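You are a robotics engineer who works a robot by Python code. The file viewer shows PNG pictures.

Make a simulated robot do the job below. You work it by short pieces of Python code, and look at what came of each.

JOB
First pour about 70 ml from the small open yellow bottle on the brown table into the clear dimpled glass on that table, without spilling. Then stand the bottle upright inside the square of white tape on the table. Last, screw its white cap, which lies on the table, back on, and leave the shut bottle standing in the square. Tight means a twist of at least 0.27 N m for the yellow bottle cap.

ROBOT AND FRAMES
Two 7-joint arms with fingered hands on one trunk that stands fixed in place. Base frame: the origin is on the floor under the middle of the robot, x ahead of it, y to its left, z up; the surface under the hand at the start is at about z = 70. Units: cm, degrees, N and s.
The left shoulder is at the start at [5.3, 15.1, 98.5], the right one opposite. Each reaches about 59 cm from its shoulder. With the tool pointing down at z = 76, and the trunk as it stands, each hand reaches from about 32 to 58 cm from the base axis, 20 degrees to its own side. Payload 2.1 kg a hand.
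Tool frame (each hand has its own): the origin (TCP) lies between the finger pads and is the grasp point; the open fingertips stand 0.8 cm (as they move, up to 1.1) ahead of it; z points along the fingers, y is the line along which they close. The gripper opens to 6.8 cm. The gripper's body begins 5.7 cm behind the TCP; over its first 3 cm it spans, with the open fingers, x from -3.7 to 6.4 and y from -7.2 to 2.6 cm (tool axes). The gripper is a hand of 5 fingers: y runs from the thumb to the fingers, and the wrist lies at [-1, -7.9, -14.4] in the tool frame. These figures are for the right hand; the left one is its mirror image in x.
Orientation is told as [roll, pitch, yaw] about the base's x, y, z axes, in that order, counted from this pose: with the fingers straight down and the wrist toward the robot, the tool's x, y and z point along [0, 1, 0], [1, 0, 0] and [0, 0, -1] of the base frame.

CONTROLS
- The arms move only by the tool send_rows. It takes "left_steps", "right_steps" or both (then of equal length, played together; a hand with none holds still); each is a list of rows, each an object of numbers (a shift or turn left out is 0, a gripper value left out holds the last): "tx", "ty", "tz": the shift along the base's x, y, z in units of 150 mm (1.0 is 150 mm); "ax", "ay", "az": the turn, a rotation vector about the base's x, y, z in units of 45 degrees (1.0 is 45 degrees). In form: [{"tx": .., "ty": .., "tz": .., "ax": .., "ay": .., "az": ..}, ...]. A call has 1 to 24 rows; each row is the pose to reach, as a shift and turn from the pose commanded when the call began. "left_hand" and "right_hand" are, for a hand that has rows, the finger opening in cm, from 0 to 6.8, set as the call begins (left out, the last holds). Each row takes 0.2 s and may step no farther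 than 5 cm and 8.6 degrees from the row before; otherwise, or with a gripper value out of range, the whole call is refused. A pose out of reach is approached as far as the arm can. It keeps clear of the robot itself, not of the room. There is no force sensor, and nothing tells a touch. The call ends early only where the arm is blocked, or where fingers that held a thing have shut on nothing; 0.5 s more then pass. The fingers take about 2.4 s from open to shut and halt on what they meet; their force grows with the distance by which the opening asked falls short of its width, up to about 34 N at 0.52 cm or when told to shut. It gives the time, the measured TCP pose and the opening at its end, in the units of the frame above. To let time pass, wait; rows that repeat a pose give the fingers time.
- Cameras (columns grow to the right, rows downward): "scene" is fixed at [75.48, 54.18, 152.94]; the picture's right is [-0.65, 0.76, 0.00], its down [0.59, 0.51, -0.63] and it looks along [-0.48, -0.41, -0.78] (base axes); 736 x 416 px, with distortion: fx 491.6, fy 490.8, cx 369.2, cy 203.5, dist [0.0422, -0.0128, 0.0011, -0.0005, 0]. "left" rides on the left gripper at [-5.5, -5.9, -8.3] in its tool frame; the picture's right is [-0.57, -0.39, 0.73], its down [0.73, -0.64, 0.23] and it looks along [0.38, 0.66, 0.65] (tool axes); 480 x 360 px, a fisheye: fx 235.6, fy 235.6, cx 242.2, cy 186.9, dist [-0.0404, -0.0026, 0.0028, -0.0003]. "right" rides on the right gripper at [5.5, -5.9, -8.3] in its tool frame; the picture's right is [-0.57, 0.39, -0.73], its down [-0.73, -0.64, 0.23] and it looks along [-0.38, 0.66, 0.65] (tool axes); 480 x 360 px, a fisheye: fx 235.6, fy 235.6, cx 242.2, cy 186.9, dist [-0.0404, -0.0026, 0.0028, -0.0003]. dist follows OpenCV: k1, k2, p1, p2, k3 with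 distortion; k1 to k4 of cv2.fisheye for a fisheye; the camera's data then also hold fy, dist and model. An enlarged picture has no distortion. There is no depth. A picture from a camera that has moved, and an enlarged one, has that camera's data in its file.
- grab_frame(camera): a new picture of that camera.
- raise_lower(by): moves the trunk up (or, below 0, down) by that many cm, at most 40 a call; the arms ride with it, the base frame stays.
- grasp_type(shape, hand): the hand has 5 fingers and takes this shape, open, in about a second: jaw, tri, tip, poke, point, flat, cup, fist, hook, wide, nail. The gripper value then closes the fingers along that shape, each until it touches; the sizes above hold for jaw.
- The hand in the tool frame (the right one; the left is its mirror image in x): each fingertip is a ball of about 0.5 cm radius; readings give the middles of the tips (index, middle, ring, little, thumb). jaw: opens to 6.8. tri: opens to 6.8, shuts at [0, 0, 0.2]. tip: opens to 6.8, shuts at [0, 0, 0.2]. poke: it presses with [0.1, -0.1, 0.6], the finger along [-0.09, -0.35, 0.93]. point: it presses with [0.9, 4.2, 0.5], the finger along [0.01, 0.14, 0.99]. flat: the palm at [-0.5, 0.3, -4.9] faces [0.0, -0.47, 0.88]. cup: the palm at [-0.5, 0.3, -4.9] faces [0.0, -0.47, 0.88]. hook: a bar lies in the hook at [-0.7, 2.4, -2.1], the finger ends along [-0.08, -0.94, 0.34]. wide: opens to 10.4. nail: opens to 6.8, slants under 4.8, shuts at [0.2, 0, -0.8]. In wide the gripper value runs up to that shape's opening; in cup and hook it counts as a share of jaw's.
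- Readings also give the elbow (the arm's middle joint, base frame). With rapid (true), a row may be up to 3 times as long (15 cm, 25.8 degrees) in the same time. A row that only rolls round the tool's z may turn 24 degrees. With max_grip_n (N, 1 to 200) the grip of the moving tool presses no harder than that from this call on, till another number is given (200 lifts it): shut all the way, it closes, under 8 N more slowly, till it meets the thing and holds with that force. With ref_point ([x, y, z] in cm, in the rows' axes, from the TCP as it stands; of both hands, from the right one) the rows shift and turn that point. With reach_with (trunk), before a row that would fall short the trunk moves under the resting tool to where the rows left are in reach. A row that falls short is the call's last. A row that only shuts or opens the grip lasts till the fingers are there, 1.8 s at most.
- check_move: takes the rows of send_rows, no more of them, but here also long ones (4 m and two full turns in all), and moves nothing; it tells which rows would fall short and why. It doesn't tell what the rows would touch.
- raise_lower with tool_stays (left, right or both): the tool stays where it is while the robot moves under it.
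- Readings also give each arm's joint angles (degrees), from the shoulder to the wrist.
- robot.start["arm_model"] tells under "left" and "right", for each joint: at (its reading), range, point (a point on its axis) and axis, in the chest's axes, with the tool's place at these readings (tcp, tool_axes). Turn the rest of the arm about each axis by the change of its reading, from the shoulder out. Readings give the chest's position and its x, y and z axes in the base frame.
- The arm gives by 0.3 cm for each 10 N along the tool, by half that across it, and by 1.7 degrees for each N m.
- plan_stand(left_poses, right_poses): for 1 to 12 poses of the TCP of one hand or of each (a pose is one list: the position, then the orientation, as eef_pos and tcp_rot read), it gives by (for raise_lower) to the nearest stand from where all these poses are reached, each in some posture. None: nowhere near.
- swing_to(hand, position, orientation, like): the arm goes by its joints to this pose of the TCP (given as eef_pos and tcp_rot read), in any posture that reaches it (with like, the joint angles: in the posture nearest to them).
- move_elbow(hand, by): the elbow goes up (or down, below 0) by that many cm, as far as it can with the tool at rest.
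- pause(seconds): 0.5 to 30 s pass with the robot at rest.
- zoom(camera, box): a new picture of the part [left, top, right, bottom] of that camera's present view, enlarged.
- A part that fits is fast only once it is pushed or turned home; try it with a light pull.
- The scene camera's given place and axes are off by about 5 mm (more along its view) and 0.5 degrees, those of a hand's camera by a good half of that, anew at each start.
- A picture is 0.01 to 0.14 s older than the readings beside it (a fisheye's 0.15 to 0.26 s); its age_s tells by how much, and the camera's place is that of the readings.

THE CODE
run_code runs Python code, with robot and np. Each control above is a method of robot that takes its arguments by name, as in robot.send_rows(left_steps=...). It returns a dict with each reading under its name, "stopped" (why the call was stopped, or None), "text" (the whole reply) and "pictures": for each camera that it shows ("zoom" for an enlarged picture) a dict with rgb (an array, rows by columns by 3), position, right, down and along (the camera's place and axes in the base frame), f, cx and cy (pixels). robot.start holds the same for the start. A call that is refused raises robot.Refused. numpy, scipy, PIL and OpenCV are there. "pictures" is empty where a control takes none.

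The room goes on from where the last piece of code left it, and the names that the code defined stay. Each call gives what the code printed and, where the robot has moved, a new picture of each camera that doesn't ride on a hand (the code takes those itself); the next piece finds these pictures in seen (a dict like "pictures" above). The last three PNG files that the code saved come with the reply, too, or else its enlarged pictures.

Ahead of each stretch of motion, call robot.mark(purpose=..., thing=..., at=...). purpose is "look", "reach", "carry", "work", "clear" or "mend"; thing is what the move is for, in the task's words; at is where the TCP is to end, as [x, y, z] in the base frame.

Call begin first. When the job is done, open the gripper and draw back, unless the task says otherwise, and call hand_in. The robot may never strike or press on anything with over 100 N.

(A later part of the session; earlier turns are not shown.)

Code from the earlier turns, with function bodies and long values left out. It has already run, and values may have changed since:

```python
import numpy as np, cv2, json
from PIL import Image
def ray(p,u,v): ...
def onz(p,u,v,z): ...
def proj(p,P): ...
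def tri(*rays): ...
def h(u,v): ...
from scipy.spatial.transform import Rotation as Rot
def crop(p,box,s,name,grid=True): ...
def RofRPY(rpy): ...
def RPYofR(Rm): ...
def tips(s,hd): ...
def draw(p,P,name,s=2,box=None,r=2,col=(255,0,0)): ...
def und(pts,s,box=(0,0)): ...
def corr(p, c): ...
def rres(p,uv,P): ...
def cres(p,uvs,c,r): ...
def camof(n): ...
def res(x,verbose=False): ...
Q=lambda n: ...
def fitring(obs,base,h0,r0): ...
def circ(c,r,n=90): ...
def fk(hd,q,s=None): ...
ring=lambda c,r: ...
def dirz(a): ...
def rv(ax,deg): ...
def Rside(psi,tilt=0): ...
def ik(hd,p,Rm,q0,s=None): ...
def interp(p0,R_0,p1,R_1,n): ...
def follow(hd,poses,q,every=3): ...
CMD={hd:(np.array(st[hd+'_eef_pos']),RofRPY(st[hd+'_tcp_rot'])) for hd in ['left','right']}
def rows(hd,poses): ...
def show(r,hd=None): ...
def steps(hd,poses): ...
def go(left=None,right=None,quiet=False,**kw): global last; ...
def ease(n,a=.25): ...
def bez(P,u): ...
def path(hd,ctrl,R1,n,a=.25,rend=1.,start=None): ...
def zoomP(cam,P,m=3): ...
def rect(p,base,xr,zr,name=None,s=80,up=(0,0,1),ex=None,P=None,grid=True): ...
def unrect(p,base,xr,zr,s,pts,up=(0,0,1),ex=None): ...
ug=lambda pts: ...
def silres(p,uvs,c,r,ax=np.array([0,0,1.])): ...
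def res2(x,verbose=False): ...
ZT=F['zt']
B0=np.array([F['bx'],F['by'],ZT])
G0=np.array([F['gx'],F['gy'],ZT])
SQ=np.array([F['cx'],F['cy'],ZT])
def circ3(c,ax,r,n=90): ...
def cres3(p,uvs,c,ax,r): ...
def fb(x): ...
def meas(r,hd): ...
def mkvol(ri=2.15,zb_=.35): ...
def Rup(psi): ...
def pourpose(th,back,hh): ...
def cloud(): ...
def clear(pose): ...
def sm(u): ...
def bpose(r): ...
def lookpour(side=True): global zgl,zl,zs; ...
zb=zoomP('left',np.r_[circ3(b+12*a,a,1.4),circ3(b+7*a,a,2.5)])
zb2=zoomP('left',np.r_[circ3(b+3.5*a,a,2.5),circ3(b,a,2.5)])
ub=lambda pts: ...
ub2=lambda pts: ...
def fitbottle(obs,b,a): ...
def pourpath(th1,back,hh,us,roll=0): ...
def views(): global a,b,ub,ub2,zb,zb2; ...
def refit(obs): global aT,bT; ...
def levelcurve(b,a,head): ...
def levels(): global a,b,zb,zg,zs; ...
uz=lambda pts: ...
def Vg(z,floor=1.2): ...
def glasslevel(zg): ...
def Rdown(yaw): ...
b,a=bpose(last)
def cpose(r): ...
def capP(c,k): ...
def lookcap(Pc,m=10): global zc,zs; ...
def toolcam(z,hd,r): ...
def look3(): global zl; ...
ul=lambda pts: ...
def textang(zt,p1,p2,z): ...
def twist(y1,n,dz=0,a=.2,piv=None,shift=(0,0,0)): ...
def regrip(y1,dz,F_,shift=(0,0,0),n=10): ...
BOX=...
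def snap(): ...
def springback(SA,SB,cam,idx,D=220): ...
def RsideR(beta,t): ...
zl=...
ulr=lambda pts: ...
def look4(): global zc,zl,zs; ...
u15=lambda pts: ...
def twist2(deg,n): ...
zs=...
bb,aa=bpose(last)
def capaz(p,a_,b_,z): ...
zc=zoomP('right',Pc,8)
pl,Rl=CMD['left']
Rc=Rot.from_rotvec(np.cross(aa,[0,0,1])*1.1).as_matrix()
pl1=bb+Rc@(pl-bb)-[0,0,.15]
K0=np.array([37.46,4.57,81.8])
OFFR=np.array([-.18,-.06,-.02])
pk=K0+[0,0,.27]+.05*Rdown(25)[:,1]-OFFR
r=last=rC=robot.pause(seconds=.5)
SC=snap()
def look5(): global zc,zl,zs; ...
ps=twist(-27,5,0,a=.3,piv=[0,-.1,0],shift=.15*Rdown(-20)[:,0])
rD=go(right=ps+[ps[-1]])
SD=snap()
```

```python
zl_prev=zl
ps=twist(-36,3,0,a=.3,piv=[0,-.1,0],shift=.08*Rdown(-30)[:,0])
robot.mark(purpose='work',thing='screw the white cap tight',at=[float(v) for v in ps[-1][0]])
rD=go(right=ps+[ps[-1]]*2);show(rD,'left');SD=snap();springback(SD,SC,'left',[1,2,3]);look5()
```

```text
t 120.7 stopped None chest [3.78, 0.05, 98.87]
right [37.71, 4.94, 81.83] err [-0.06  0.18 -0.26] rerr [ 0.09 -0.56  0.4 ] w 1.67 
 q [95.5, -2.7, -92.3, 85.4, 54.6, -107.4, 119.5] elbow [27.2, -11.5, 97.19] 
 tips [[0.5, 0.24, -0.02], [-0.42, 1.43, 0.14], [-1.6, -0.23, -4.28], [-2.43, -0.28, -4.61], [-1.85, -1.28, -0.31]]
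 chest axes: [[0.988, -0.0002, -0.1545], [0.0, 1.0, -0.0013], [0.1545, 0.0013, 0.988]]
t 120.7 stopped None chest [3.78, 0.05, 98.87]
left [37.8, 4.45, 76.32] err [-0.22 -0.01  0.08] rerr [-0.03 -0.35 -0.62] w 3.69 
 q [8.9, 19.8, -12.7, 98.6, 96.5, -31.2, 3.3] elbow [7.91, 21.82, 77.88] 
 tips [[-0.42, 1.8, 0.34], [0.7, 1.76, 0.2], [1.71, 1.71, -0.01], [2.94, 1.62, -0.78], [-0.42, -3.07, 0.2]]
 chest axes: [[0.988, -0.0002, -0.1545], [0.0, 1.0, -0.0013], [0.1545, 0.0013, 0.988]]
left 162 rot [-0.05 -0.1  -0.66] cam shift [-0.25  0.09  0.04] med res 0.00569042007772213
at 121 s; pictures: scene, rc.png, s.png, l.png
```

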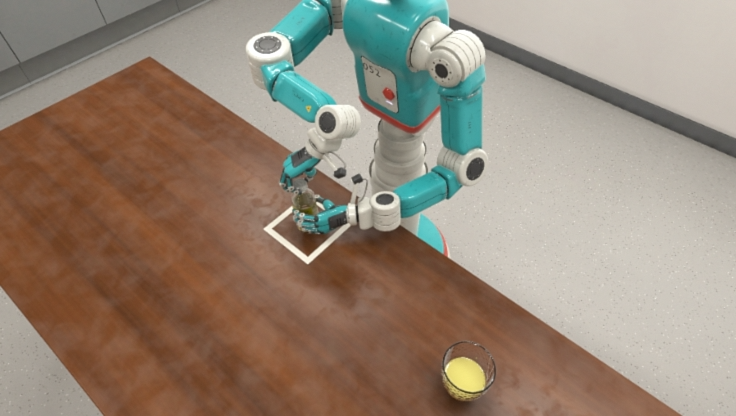

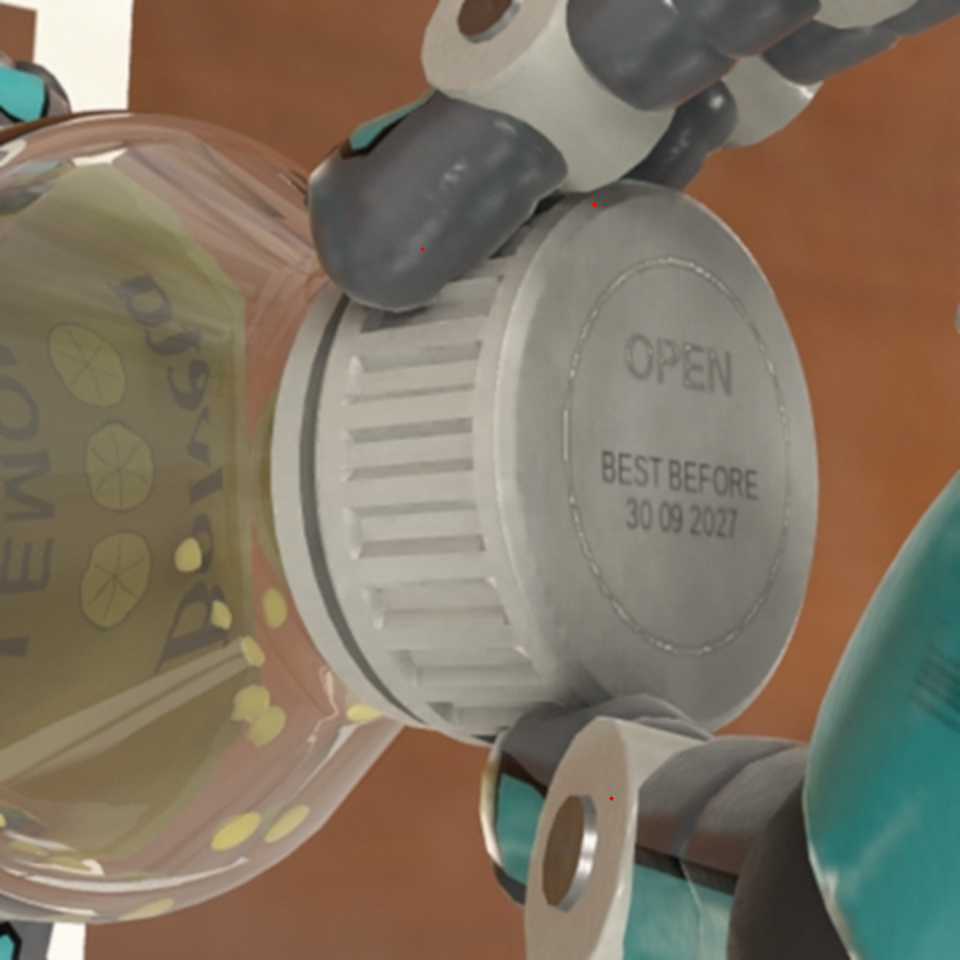

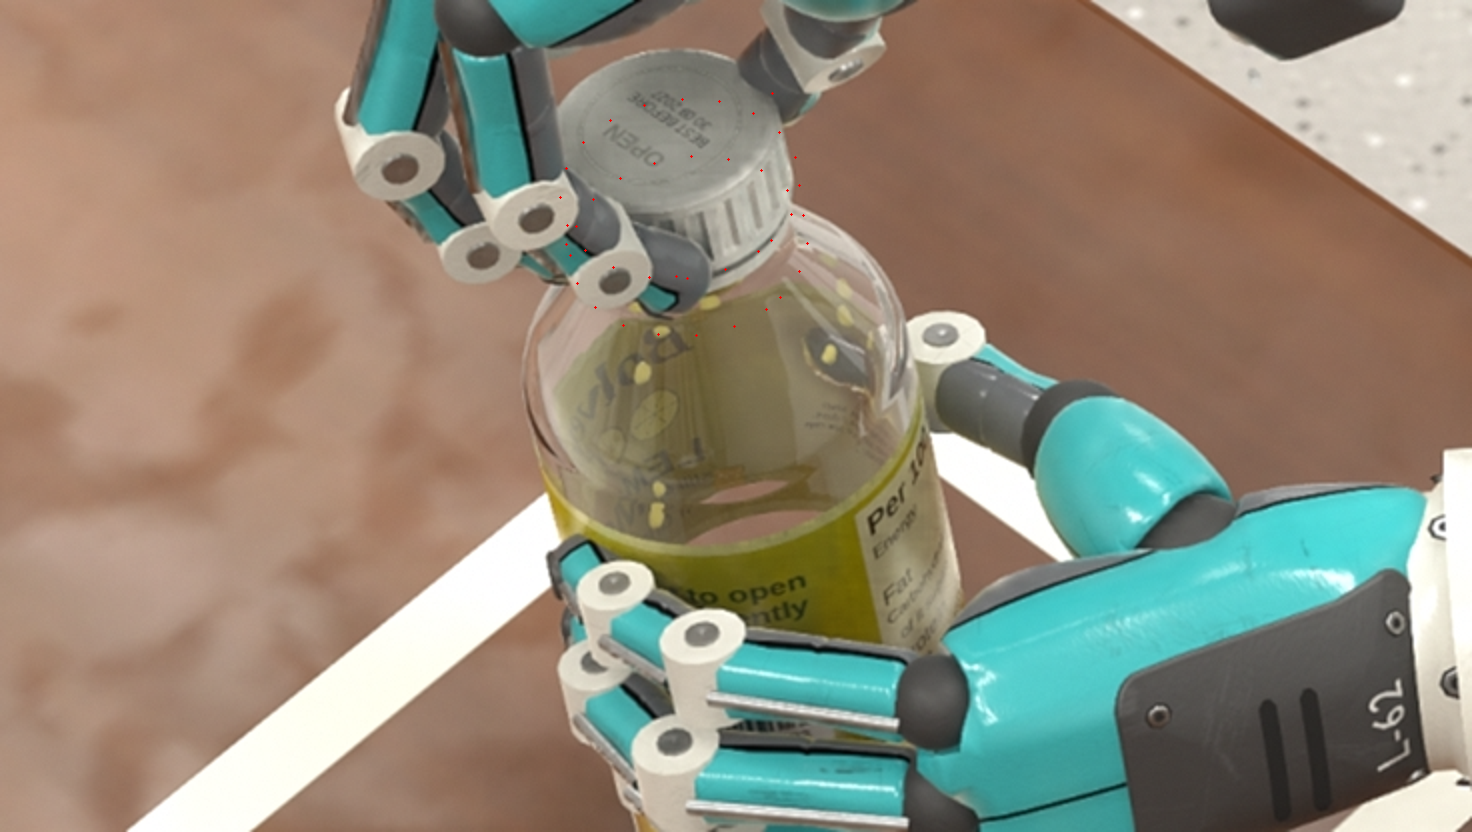

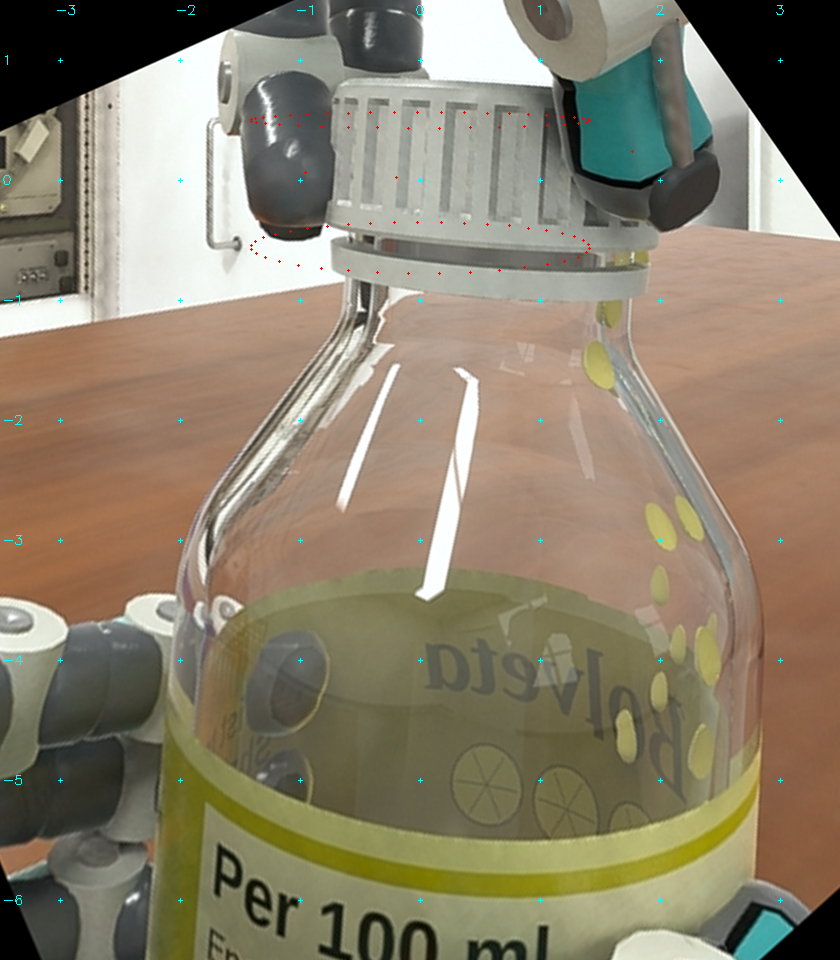

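```python
robot.mark(purpose='clear',thing='white cap',at=[float(v) for v in CMD['right'][0]])
r=go(right=[CMD['right']]*2,right_hand=4.8,quiet=True);show(r)
SE=snap();springback(SD,SE,'left',[1,2,3]);springback(SD,SE,'right',[1,2,3,4,5]);springback(SC,SE,'left',[1,2,3])
views();P=np.r_[circ3(b+12.25*a,a,1.4,30),circ3(b,a,2.35,40)]
zs=zoomP('scene',P,6);draw(zs,P,'s.png',2,None,1)
print(b,a*57.3)
```

```text
t 122.1 stopped None chest [3.73, 0.06, 98.88]
left [38.0, 4.6, 76.3] err [-0.02  0.14  0.06] rerr [-0.04 -0.25 -0.02] w 3.66 
 q [8.9, 19.7, -12.6, 98.4, 96.0, -30.5, 3.6] elbow [8.08, 21.94, 77.76] 
 tips [[-0.31, 1.9, 0.23], [0.7, 1.76, 0.2], [1.78, 1.67, -0.09], [2.83, 1.53, -0.79], [-0.49, -2.98, 0.2]]
right [37.72, 4.83, 81.88] err [-0.05  0.07 -0.21] rerr [-0.14 -0.02 -0.  ] w 4.91 
 q [95.7, -2.8, -91.9, 85.1, 55.3, -108.0, 119.5] elbow [27.2, -11.5, 97.19] 
 tips [[0.59, 2.9, 0.27], [-0.47, 2.87, 0.2], [-1.65, -0.36, -3.69], [-2.43, -0.5, -4.06], [-0.12, -3.02, 0.11]]
 chest axes: [[0.9881, -0.0002, -0.1541], [-0.0001, 1.0, -0.0015], [0.1541, 0.0014, 0.9881]]
left 160 rot [-0.01 -0.11 -0.76] cam shift [-0.16  0.04  0.02] med res 0.0026223560263613633
right 176 rot [ 0.27 -0.61  0.82] cam shift [-0.18  0.26  0.  ] med res 0.006213945103341135
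left 175 rot [ 0.05 -0.01 -0.1 ] cam shift [ 0.09 -0.05 -0.02] med res 0.0035385642933591656
[37.47  4.75 70.15] [-0.31 -0.17 57.3 ]
at 122 s; pictures: scene, zb.png, zb2.png, s.png
```

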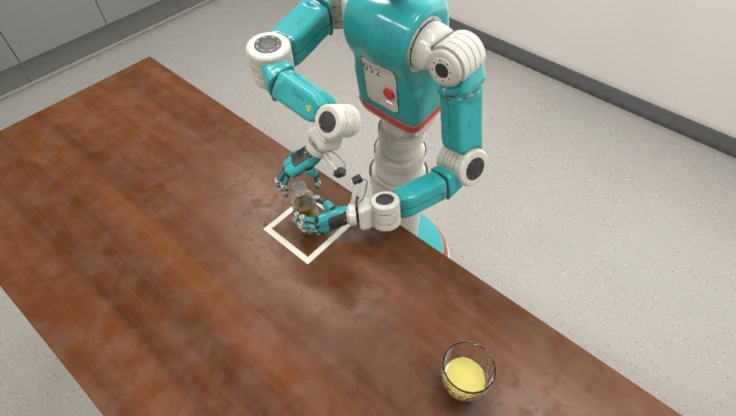

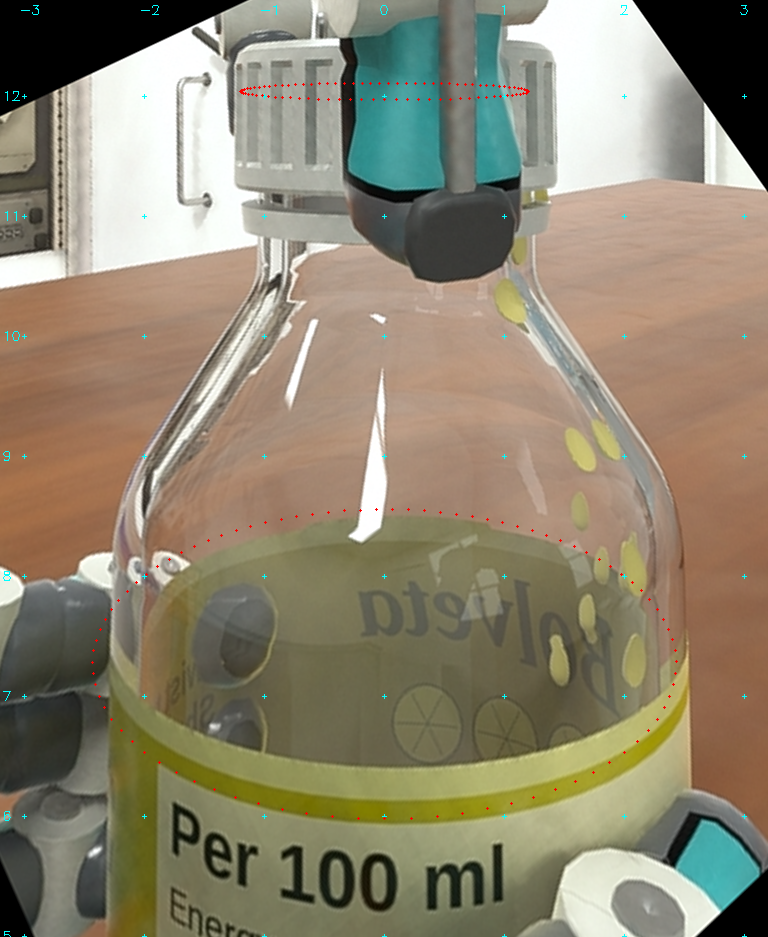

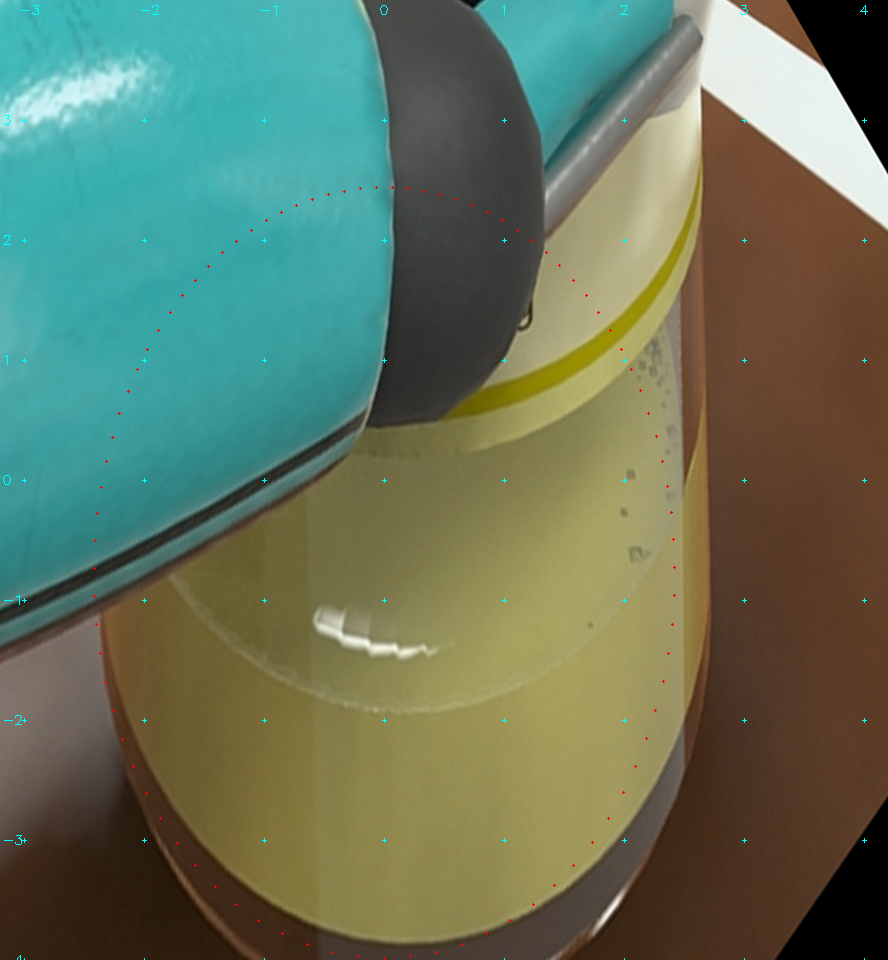

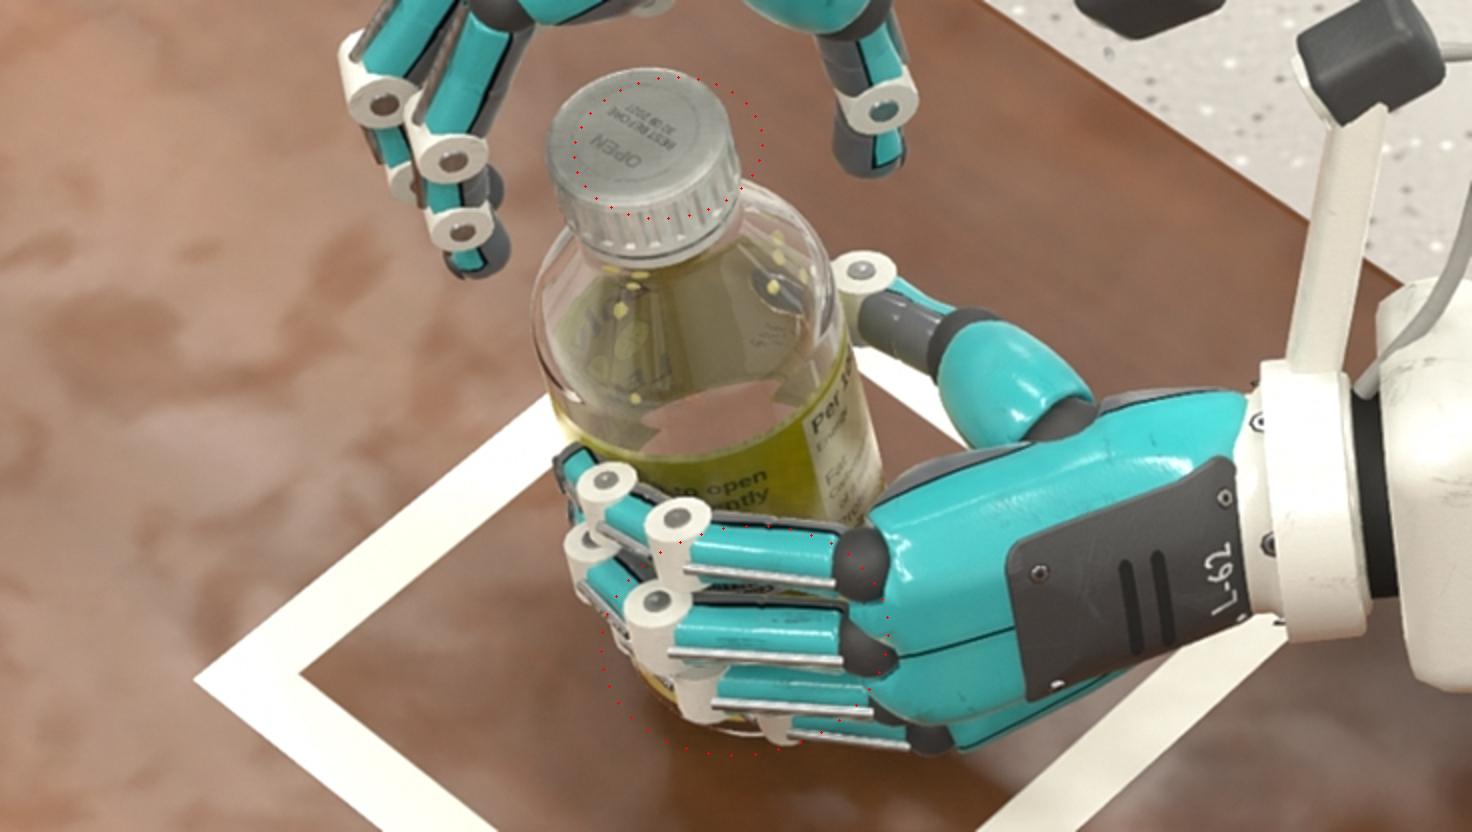

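```python
obs=[(zb,ub([(234,130),(557,130)]),None,1.4),(zb,ub([(109,640),(689,640),(108,870)]),None,2.35),(zb2,ub2([(703,170),(710,480)]),None,2.35),
 (zb,ub([(400,767),(400,516),(200,735),(600,733)]),7.58,2.36),(zb2,ub2([(620,918),(690,760),(190,905),(105,660)]),.1,2.27),
 (zs,und([(646,68),(734,135),(640,206),(545,145),(572,190),(710,90)],2),12.17,1.4),(zs,und([(548,390),(853,345),(885,480)],2),None,2.35),(zs,und([(750,737),(650,695)],2),.1,2.27)]
refit(obs);bb,aa=bpose(last);print(bb,aa*57.3,circ3(bb,aa,2.2)[:,2].min())
if aa[2]>np.cos(np.radians(8)):
    pl,Rl=CMD['left'];Rc=Rot.from_rotvec(np.cross(aa,[0,0,1])).as_matrix()
    pl1=bb+Rc@(pl-bb)-[0,0,bb[2]-70.05];print(pl1-pl,'wrist',pl1+Rc@Rl@[1,-7.9,-14.4])
    p0,R_0=CMD['right'];pe=np.array([35,-12,95.])
    pr=path('right',[p0+[0,0,9],p0+[0,-4,13],pe],Rdown(0),10,a=.3)
    pL=[CMD['left']]*2+path('left',[pl1],Rc@Rl,5,a=.4);pL+=[pL[-1]]*3
    ck=robot.check_move(left_steps=rows('left',pL),right_steps=rows('right',pr))['text'];print(ck.split('\n')[0],steps('right',pr).max(0))
    if ck.startswith('every'):
        robot.mark(purpose='clear',thing='white cap; stand the shut bottle flat',at=[float(v) for v in pe])
        r=go(left=pL,right=pr)
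        views();P=np.r_[circ3(b+12.25*a,a,1.4,30),circ3(b,a,2.35,40)];print(b,a*57.3)
        zs=zoomP('scene',P,6);draw(zs,P,'s.png',2,None,1)
```

```text
res [ 0.    0.04 -0.07  0.04 -0.01  0.01  0.02  0.04 -0.   -0.01  0.03 -0.01  0.07  0.06  0.03  0.01  0.05  0.01 -0.09  0.04 -0.09 -0.03  0.03 -0.01
 -0.03  0.03  0.09]
[ 5.93 -1.51  0.34] [-56.55   7.91  -4.8 ] at grip [-0.35 -0.63 -0.19] tilt 4.25927679122321 az -50.26738856477075 mouth [37.6   4.32 82.28]
[37.02  5.01 70.26] [ 2.72 -3.27 57.14] 70.09798079450329
[-0.29  0.34 -0.15] wrist [27.87 17.94 75.27]
every row is in reach [3.72 5.14]
t 125.3 stopped None chest [3.71, 0.01, 98.85]
left [37.66, 4.91, 76.09] err [-0.08  0.11  0.  ] rerr [0.11 0.41 0.09] w 3.68 
 q [7.5, 15.8, -8.7, 95.5, 103.8, -34.5, -6.7] elbow [7.55, 20.52, 77.03] 
 tips [[-0.71, 1.91, 0.3], [0.7, 1.76, 0.2], [1.83, 1.7, 0.04], [2.83, 1.53, -0.79], [-0.49, -3.02, 0.17]]
right [34.85, -11.92, 94.82] err [-0.15  0.08 -0.18] rerr [ 0.  -0.1 -0. ] w 4.96 
 q [118.9, 53.4, -82.1, 125.0, 78.4, -91.0, 70.7] elbow [19.5, -31.1, 104.09] 
 tips [[0.59, 2.9, 0.27], [-0.47, 2.87, 0.2], [-1.65, -0.36, -3.69], [-2.43, -0.5, -4.06], [-0.01, -2.96, 0.19]]
 chest axes: [[0.9882, 0.0, -0.1534], [0.0, 1.0, 0.0001], [0.1534, -0.0001, 0.9882]]
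[36.9   4.99 70.01] [ 0.66 -0.16 57.3 ]
at 125 s; pictures: scene, zb.png, zb2.png, s.png
```

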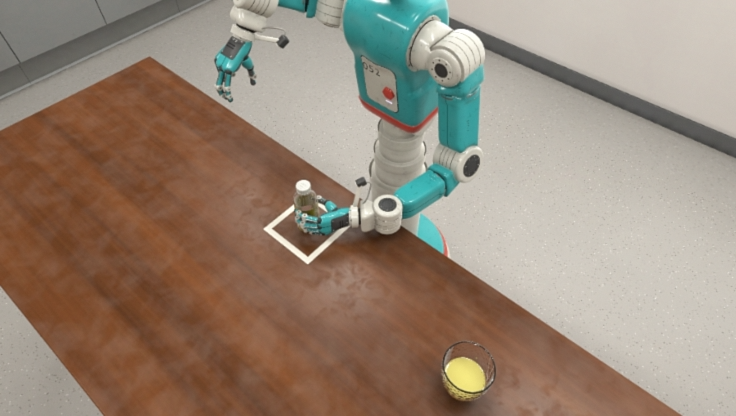

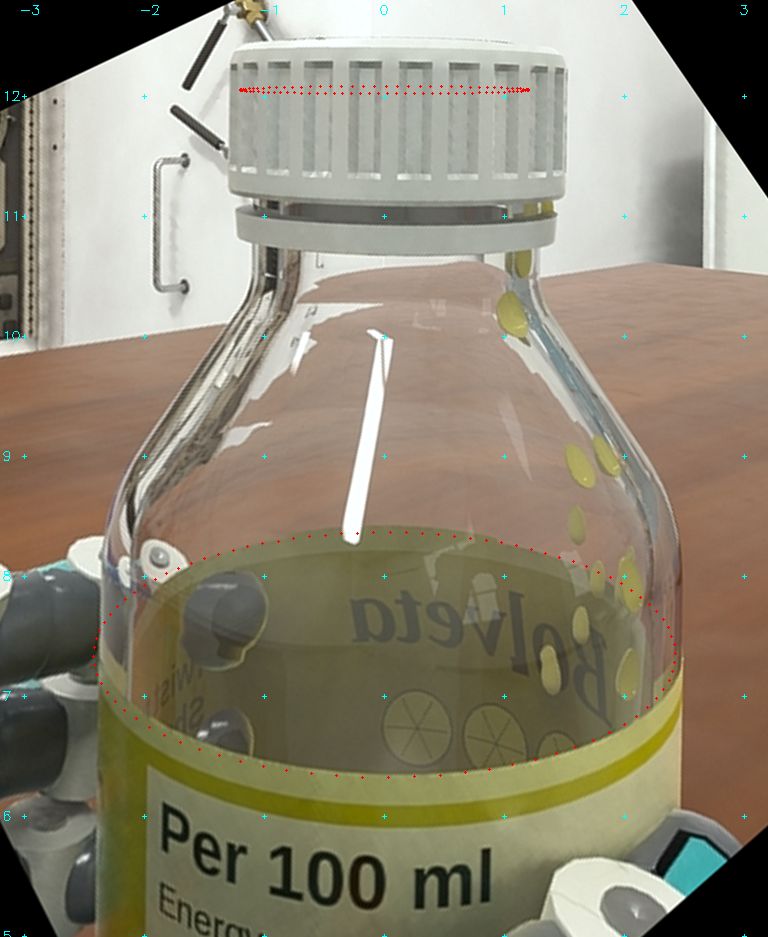

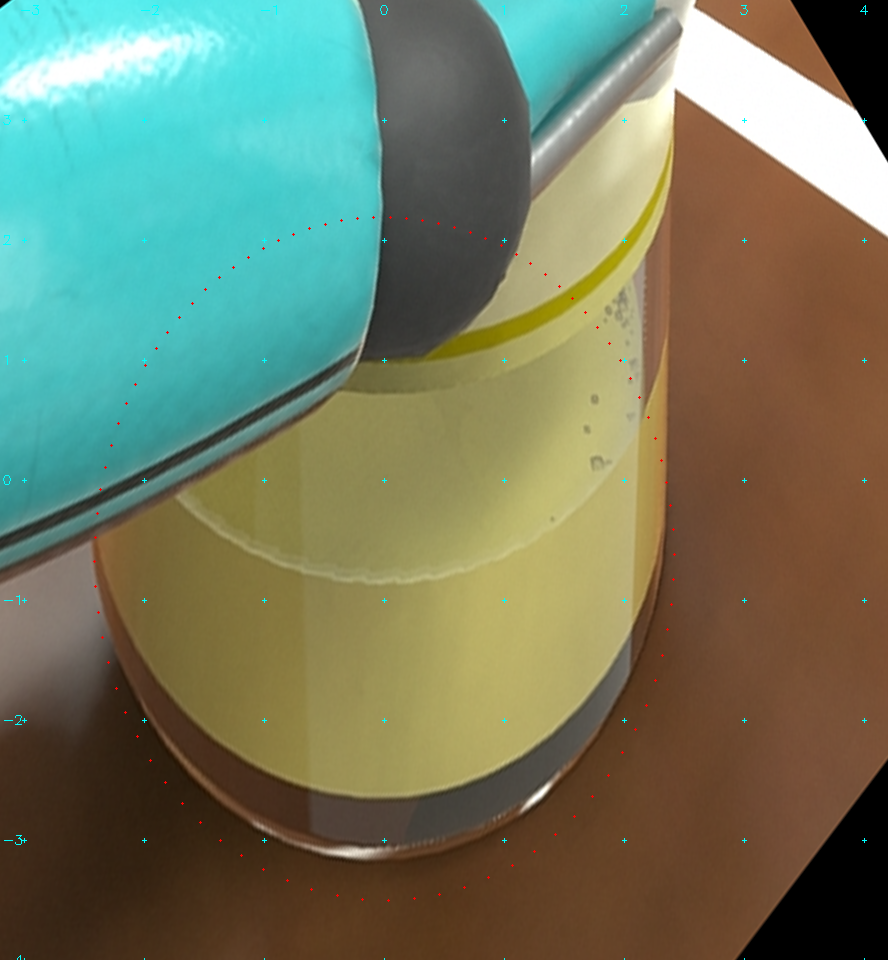

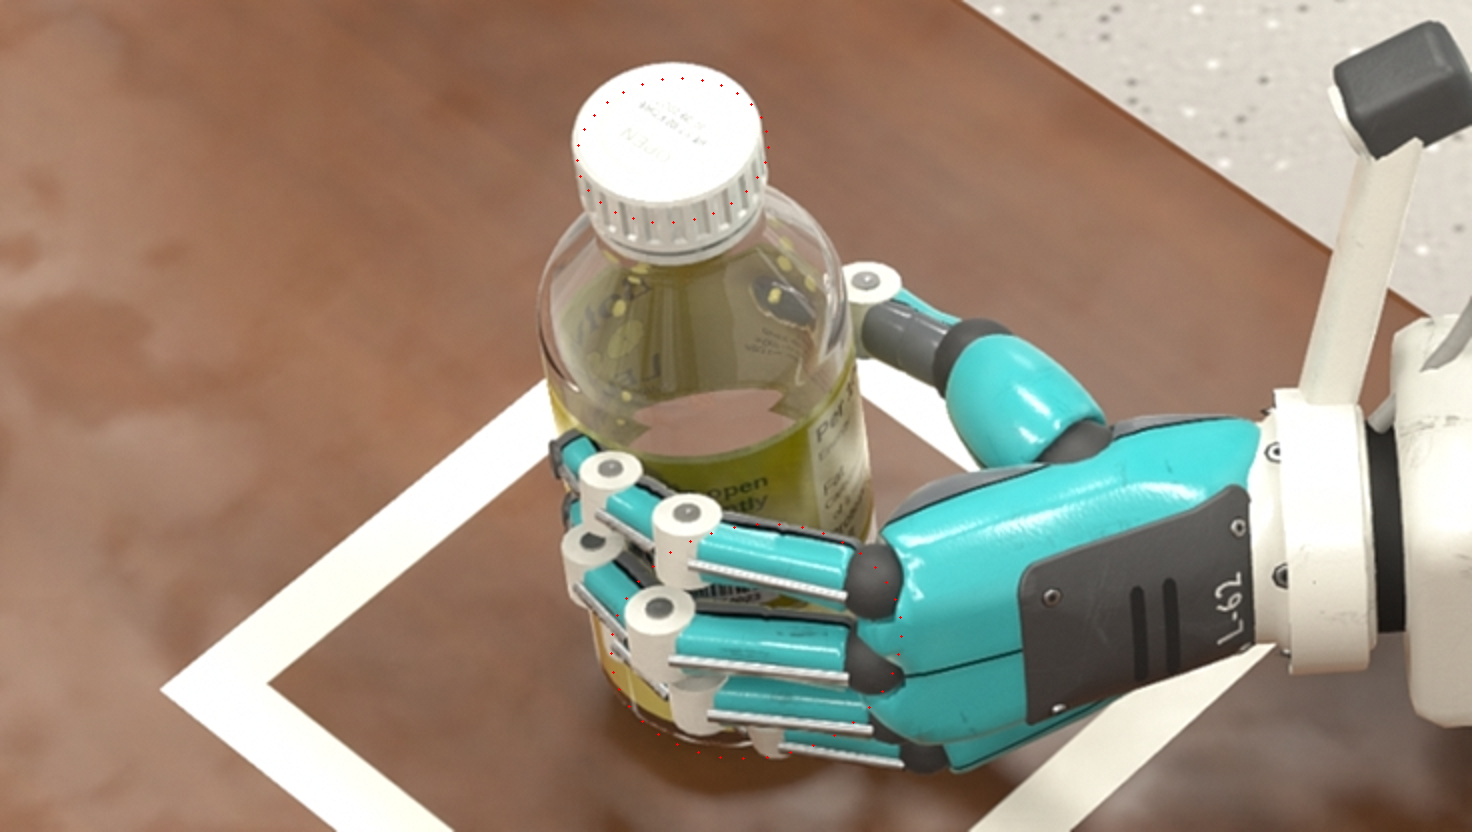

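```python
pl,Rl=CMD['left'];zh=np.r_[Rl[:2,2],0];zh/=np.linalg.norm(zh);yh=np.r_[Rl[:2,1],0];yh/=np.linalg.norm(yh)
pe=np.array([35,22,90.])
ps=[CMD['left']]+path('left',[pl-5*zh-1.0*yh+[0,0,.8],pl-12*zh-.5*yh+[0,0,4],pe],Rside(-25,10),12,a=.3)
print(np.array([R_.T@(np.r_[b[:2],p[2]]-p) for p,R_ in ps[:7]]).T)
ck=robot.check_move(left_steps=rows('left',ps))['text'];print(ck.split('\n')[0],steps('left',ps).max(0))
if ck.startswith('every'):
    robot.mark(purpose='clear',thing='yellow bottle',at=[float(v) for v in pe])
    r=go(left=[CMD['left']],left_hand=6.8)
    if r['left_gripper_width']>6.2: r=go(left=ps[1:])
    zs=zoomP('scene',np.r_[circ(SQ,9.3),[SQ+[0,0,14]]],3);draw(zs,circ(np.r_[b[:2],ZT],2.35,30),'s.png',2,None,1)
    zg=zoomP('scene',np.r_[circ(G0,3),circ(G0+[0,0,8.8],4)],1);glasslevel(zg)
    zt=zoomP('scene',np.r_[circ(G0,12),circ(B0,3)],1);draw(zt,circ(G0+[0,0,8.8],4,30),'t.png',2,None,1)
    f=robot.grab_frame(camera='left')['pictures']['left'];Image.fromarray(cv2.resize(f['rgb'],(960,720))).save('l.png')
```

```text
[[-0.08 -0.09 -0.14 -0.25 -0.47 -0.76 -1.1 ]
 [-0.79 -0.74 -0.62 -0.52 -0.6  -0.94 -1.53]
 [-0.31 -0.07  0.68  2.    3.93  5.97  8.03]]
every row is in reach [3.26 2.61]
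t 126.9 stopped None chest [3.81, 0.07, 98.83]
left [37.74, 4.71, 76.0] err [ 0.   -0.09 -0.09] rerr [0.27 0.03 0.01] w 6.34 
 q [7.3, 15.6, -8.6, 95.4, 103.9, -34.7, -7.4] elbow [7.15, 20.73, 77.64] 
 tips [[-0.46, 3.83, 0.22], [0.72, 3.92, 0.34], [1.8, 3.89, -0.02], [2.91, 3.9, -1.34], [-0.02, -3.91, 0.13]]
 chest axes: [[0.9881, 0.0001, -0.1539], [0.0, 1.0, 0.0004], [0.1539, -0.0003, 0.9881]]
t 129.7 stopped None chest [3.66, 0.15, 98.71]
left [35.1, 22.0, 89.85] err [ 0.1   0.   -0.15] rerr [ 0.27  0.14 -0.2 ] w 6.34 
 q [-21.7, 53.9, 32.6, 127.2, 88.0, -25.7, 59.7] elbow [1.28, 33.59, 87.57] 
 tips [[-0.46, 3.83, 0.22], [0.72, 3.92, 0.34], [1.8, 3.89, -0.02], [2.91, 3.9, -1.34], [-0.02, -3.91, 0.13]]
 chest axes: [[0.9881, -0.0001, -0.1536], [0.0, 1.0, -0.0007], [0.1536, 0.0007, 0.9881]]
glass [4.23 3.18] 76.72099774286895 [3.97] 67.81544032683807 0.05756273309667008
at 130 s; pictures: scene, s.png, t.png, l.png
```

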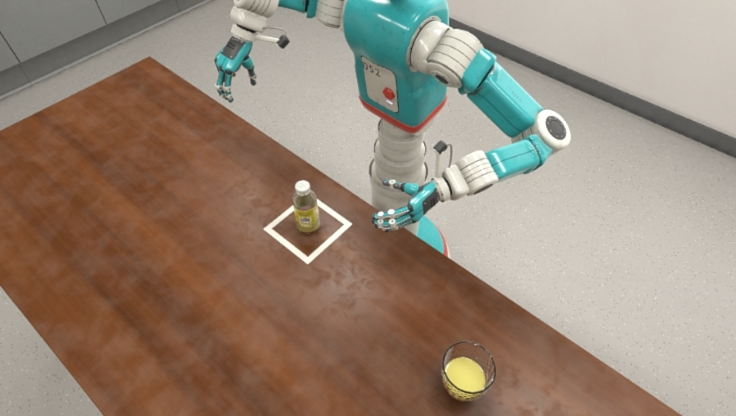

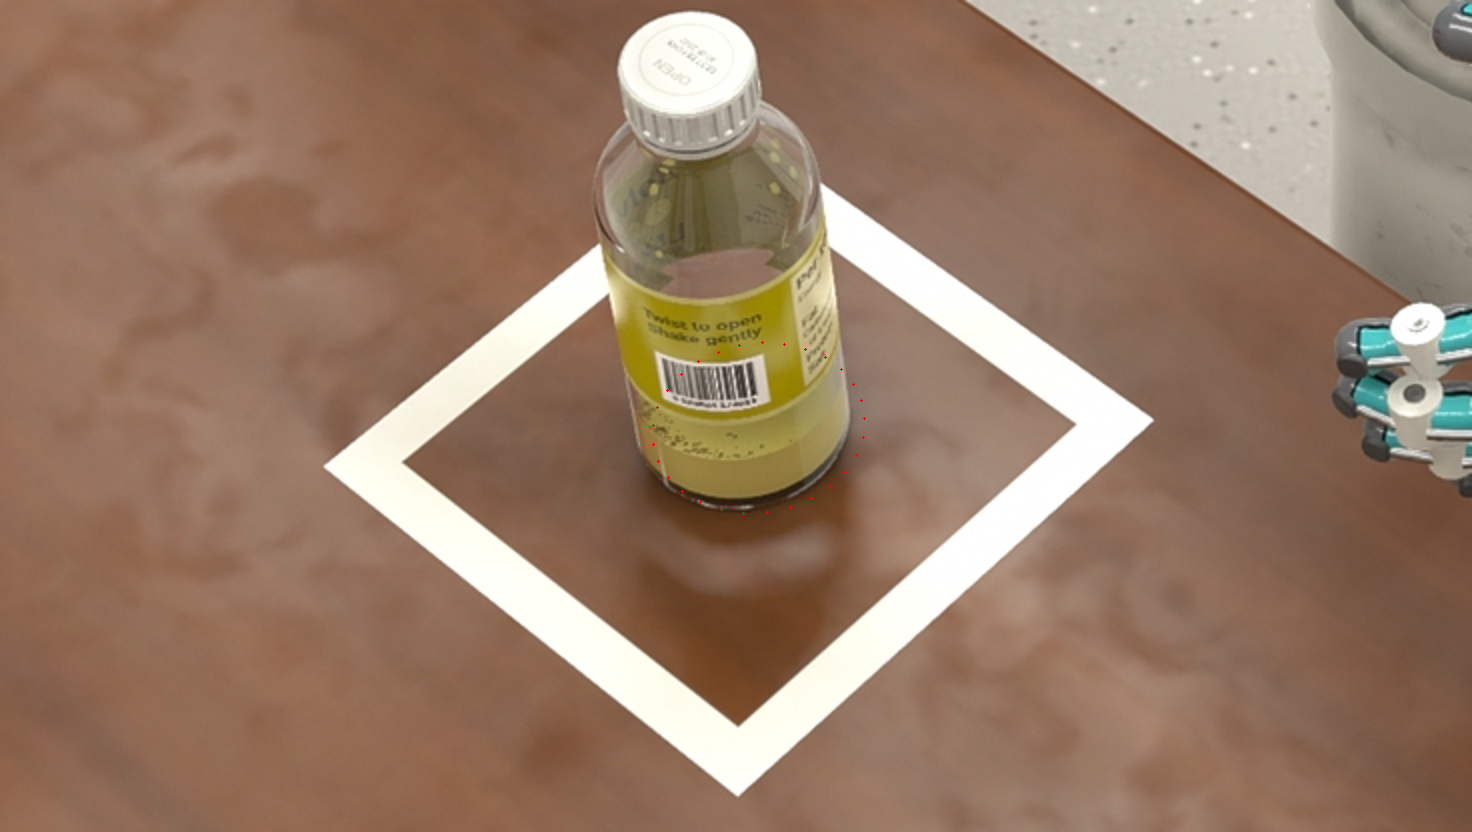

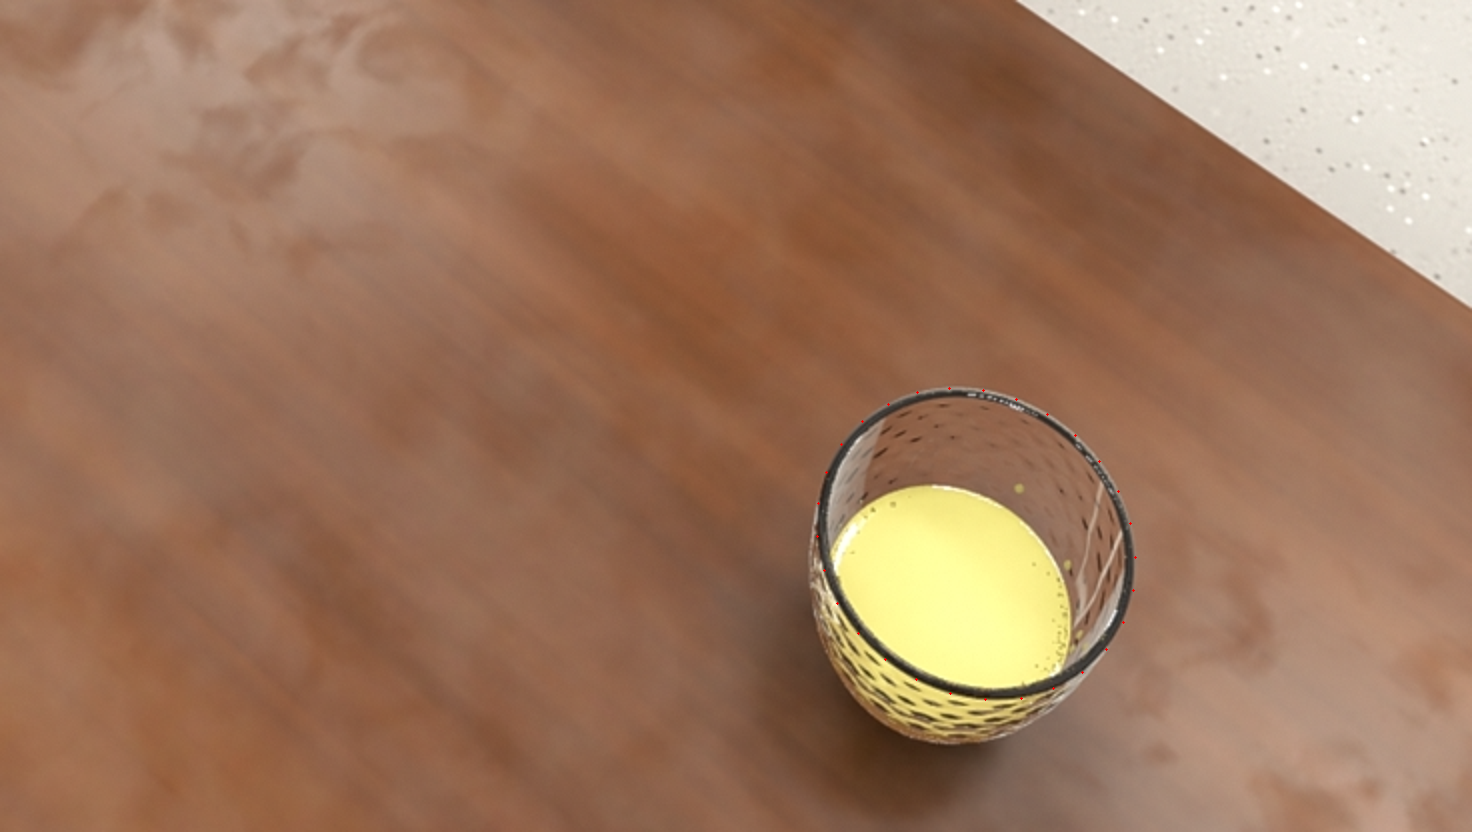

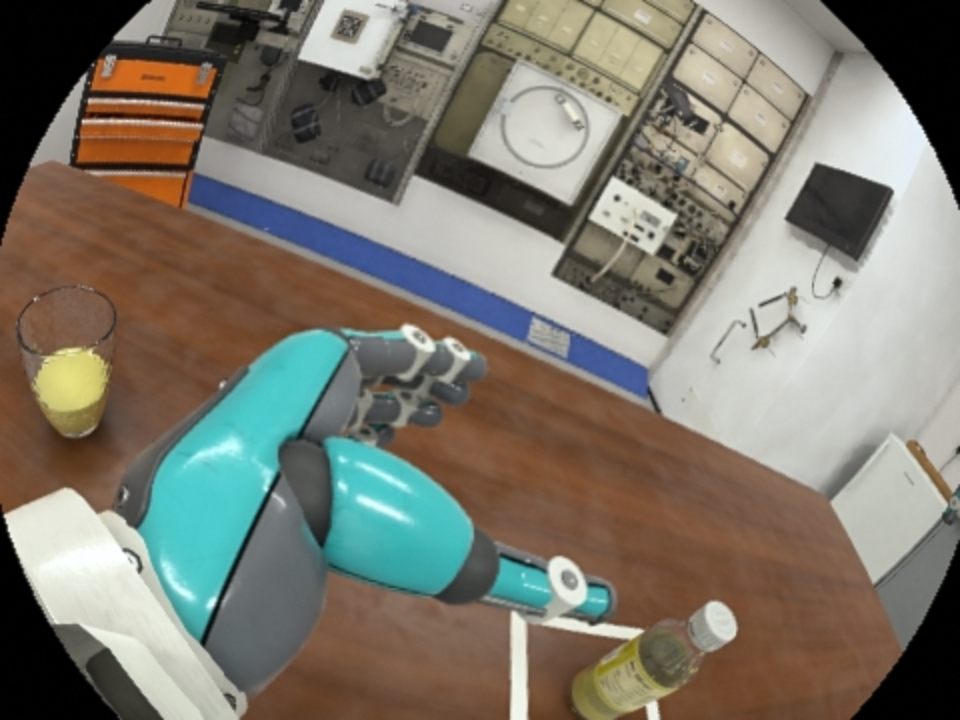

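Request:
hand_in()

```text
Handed in.
```

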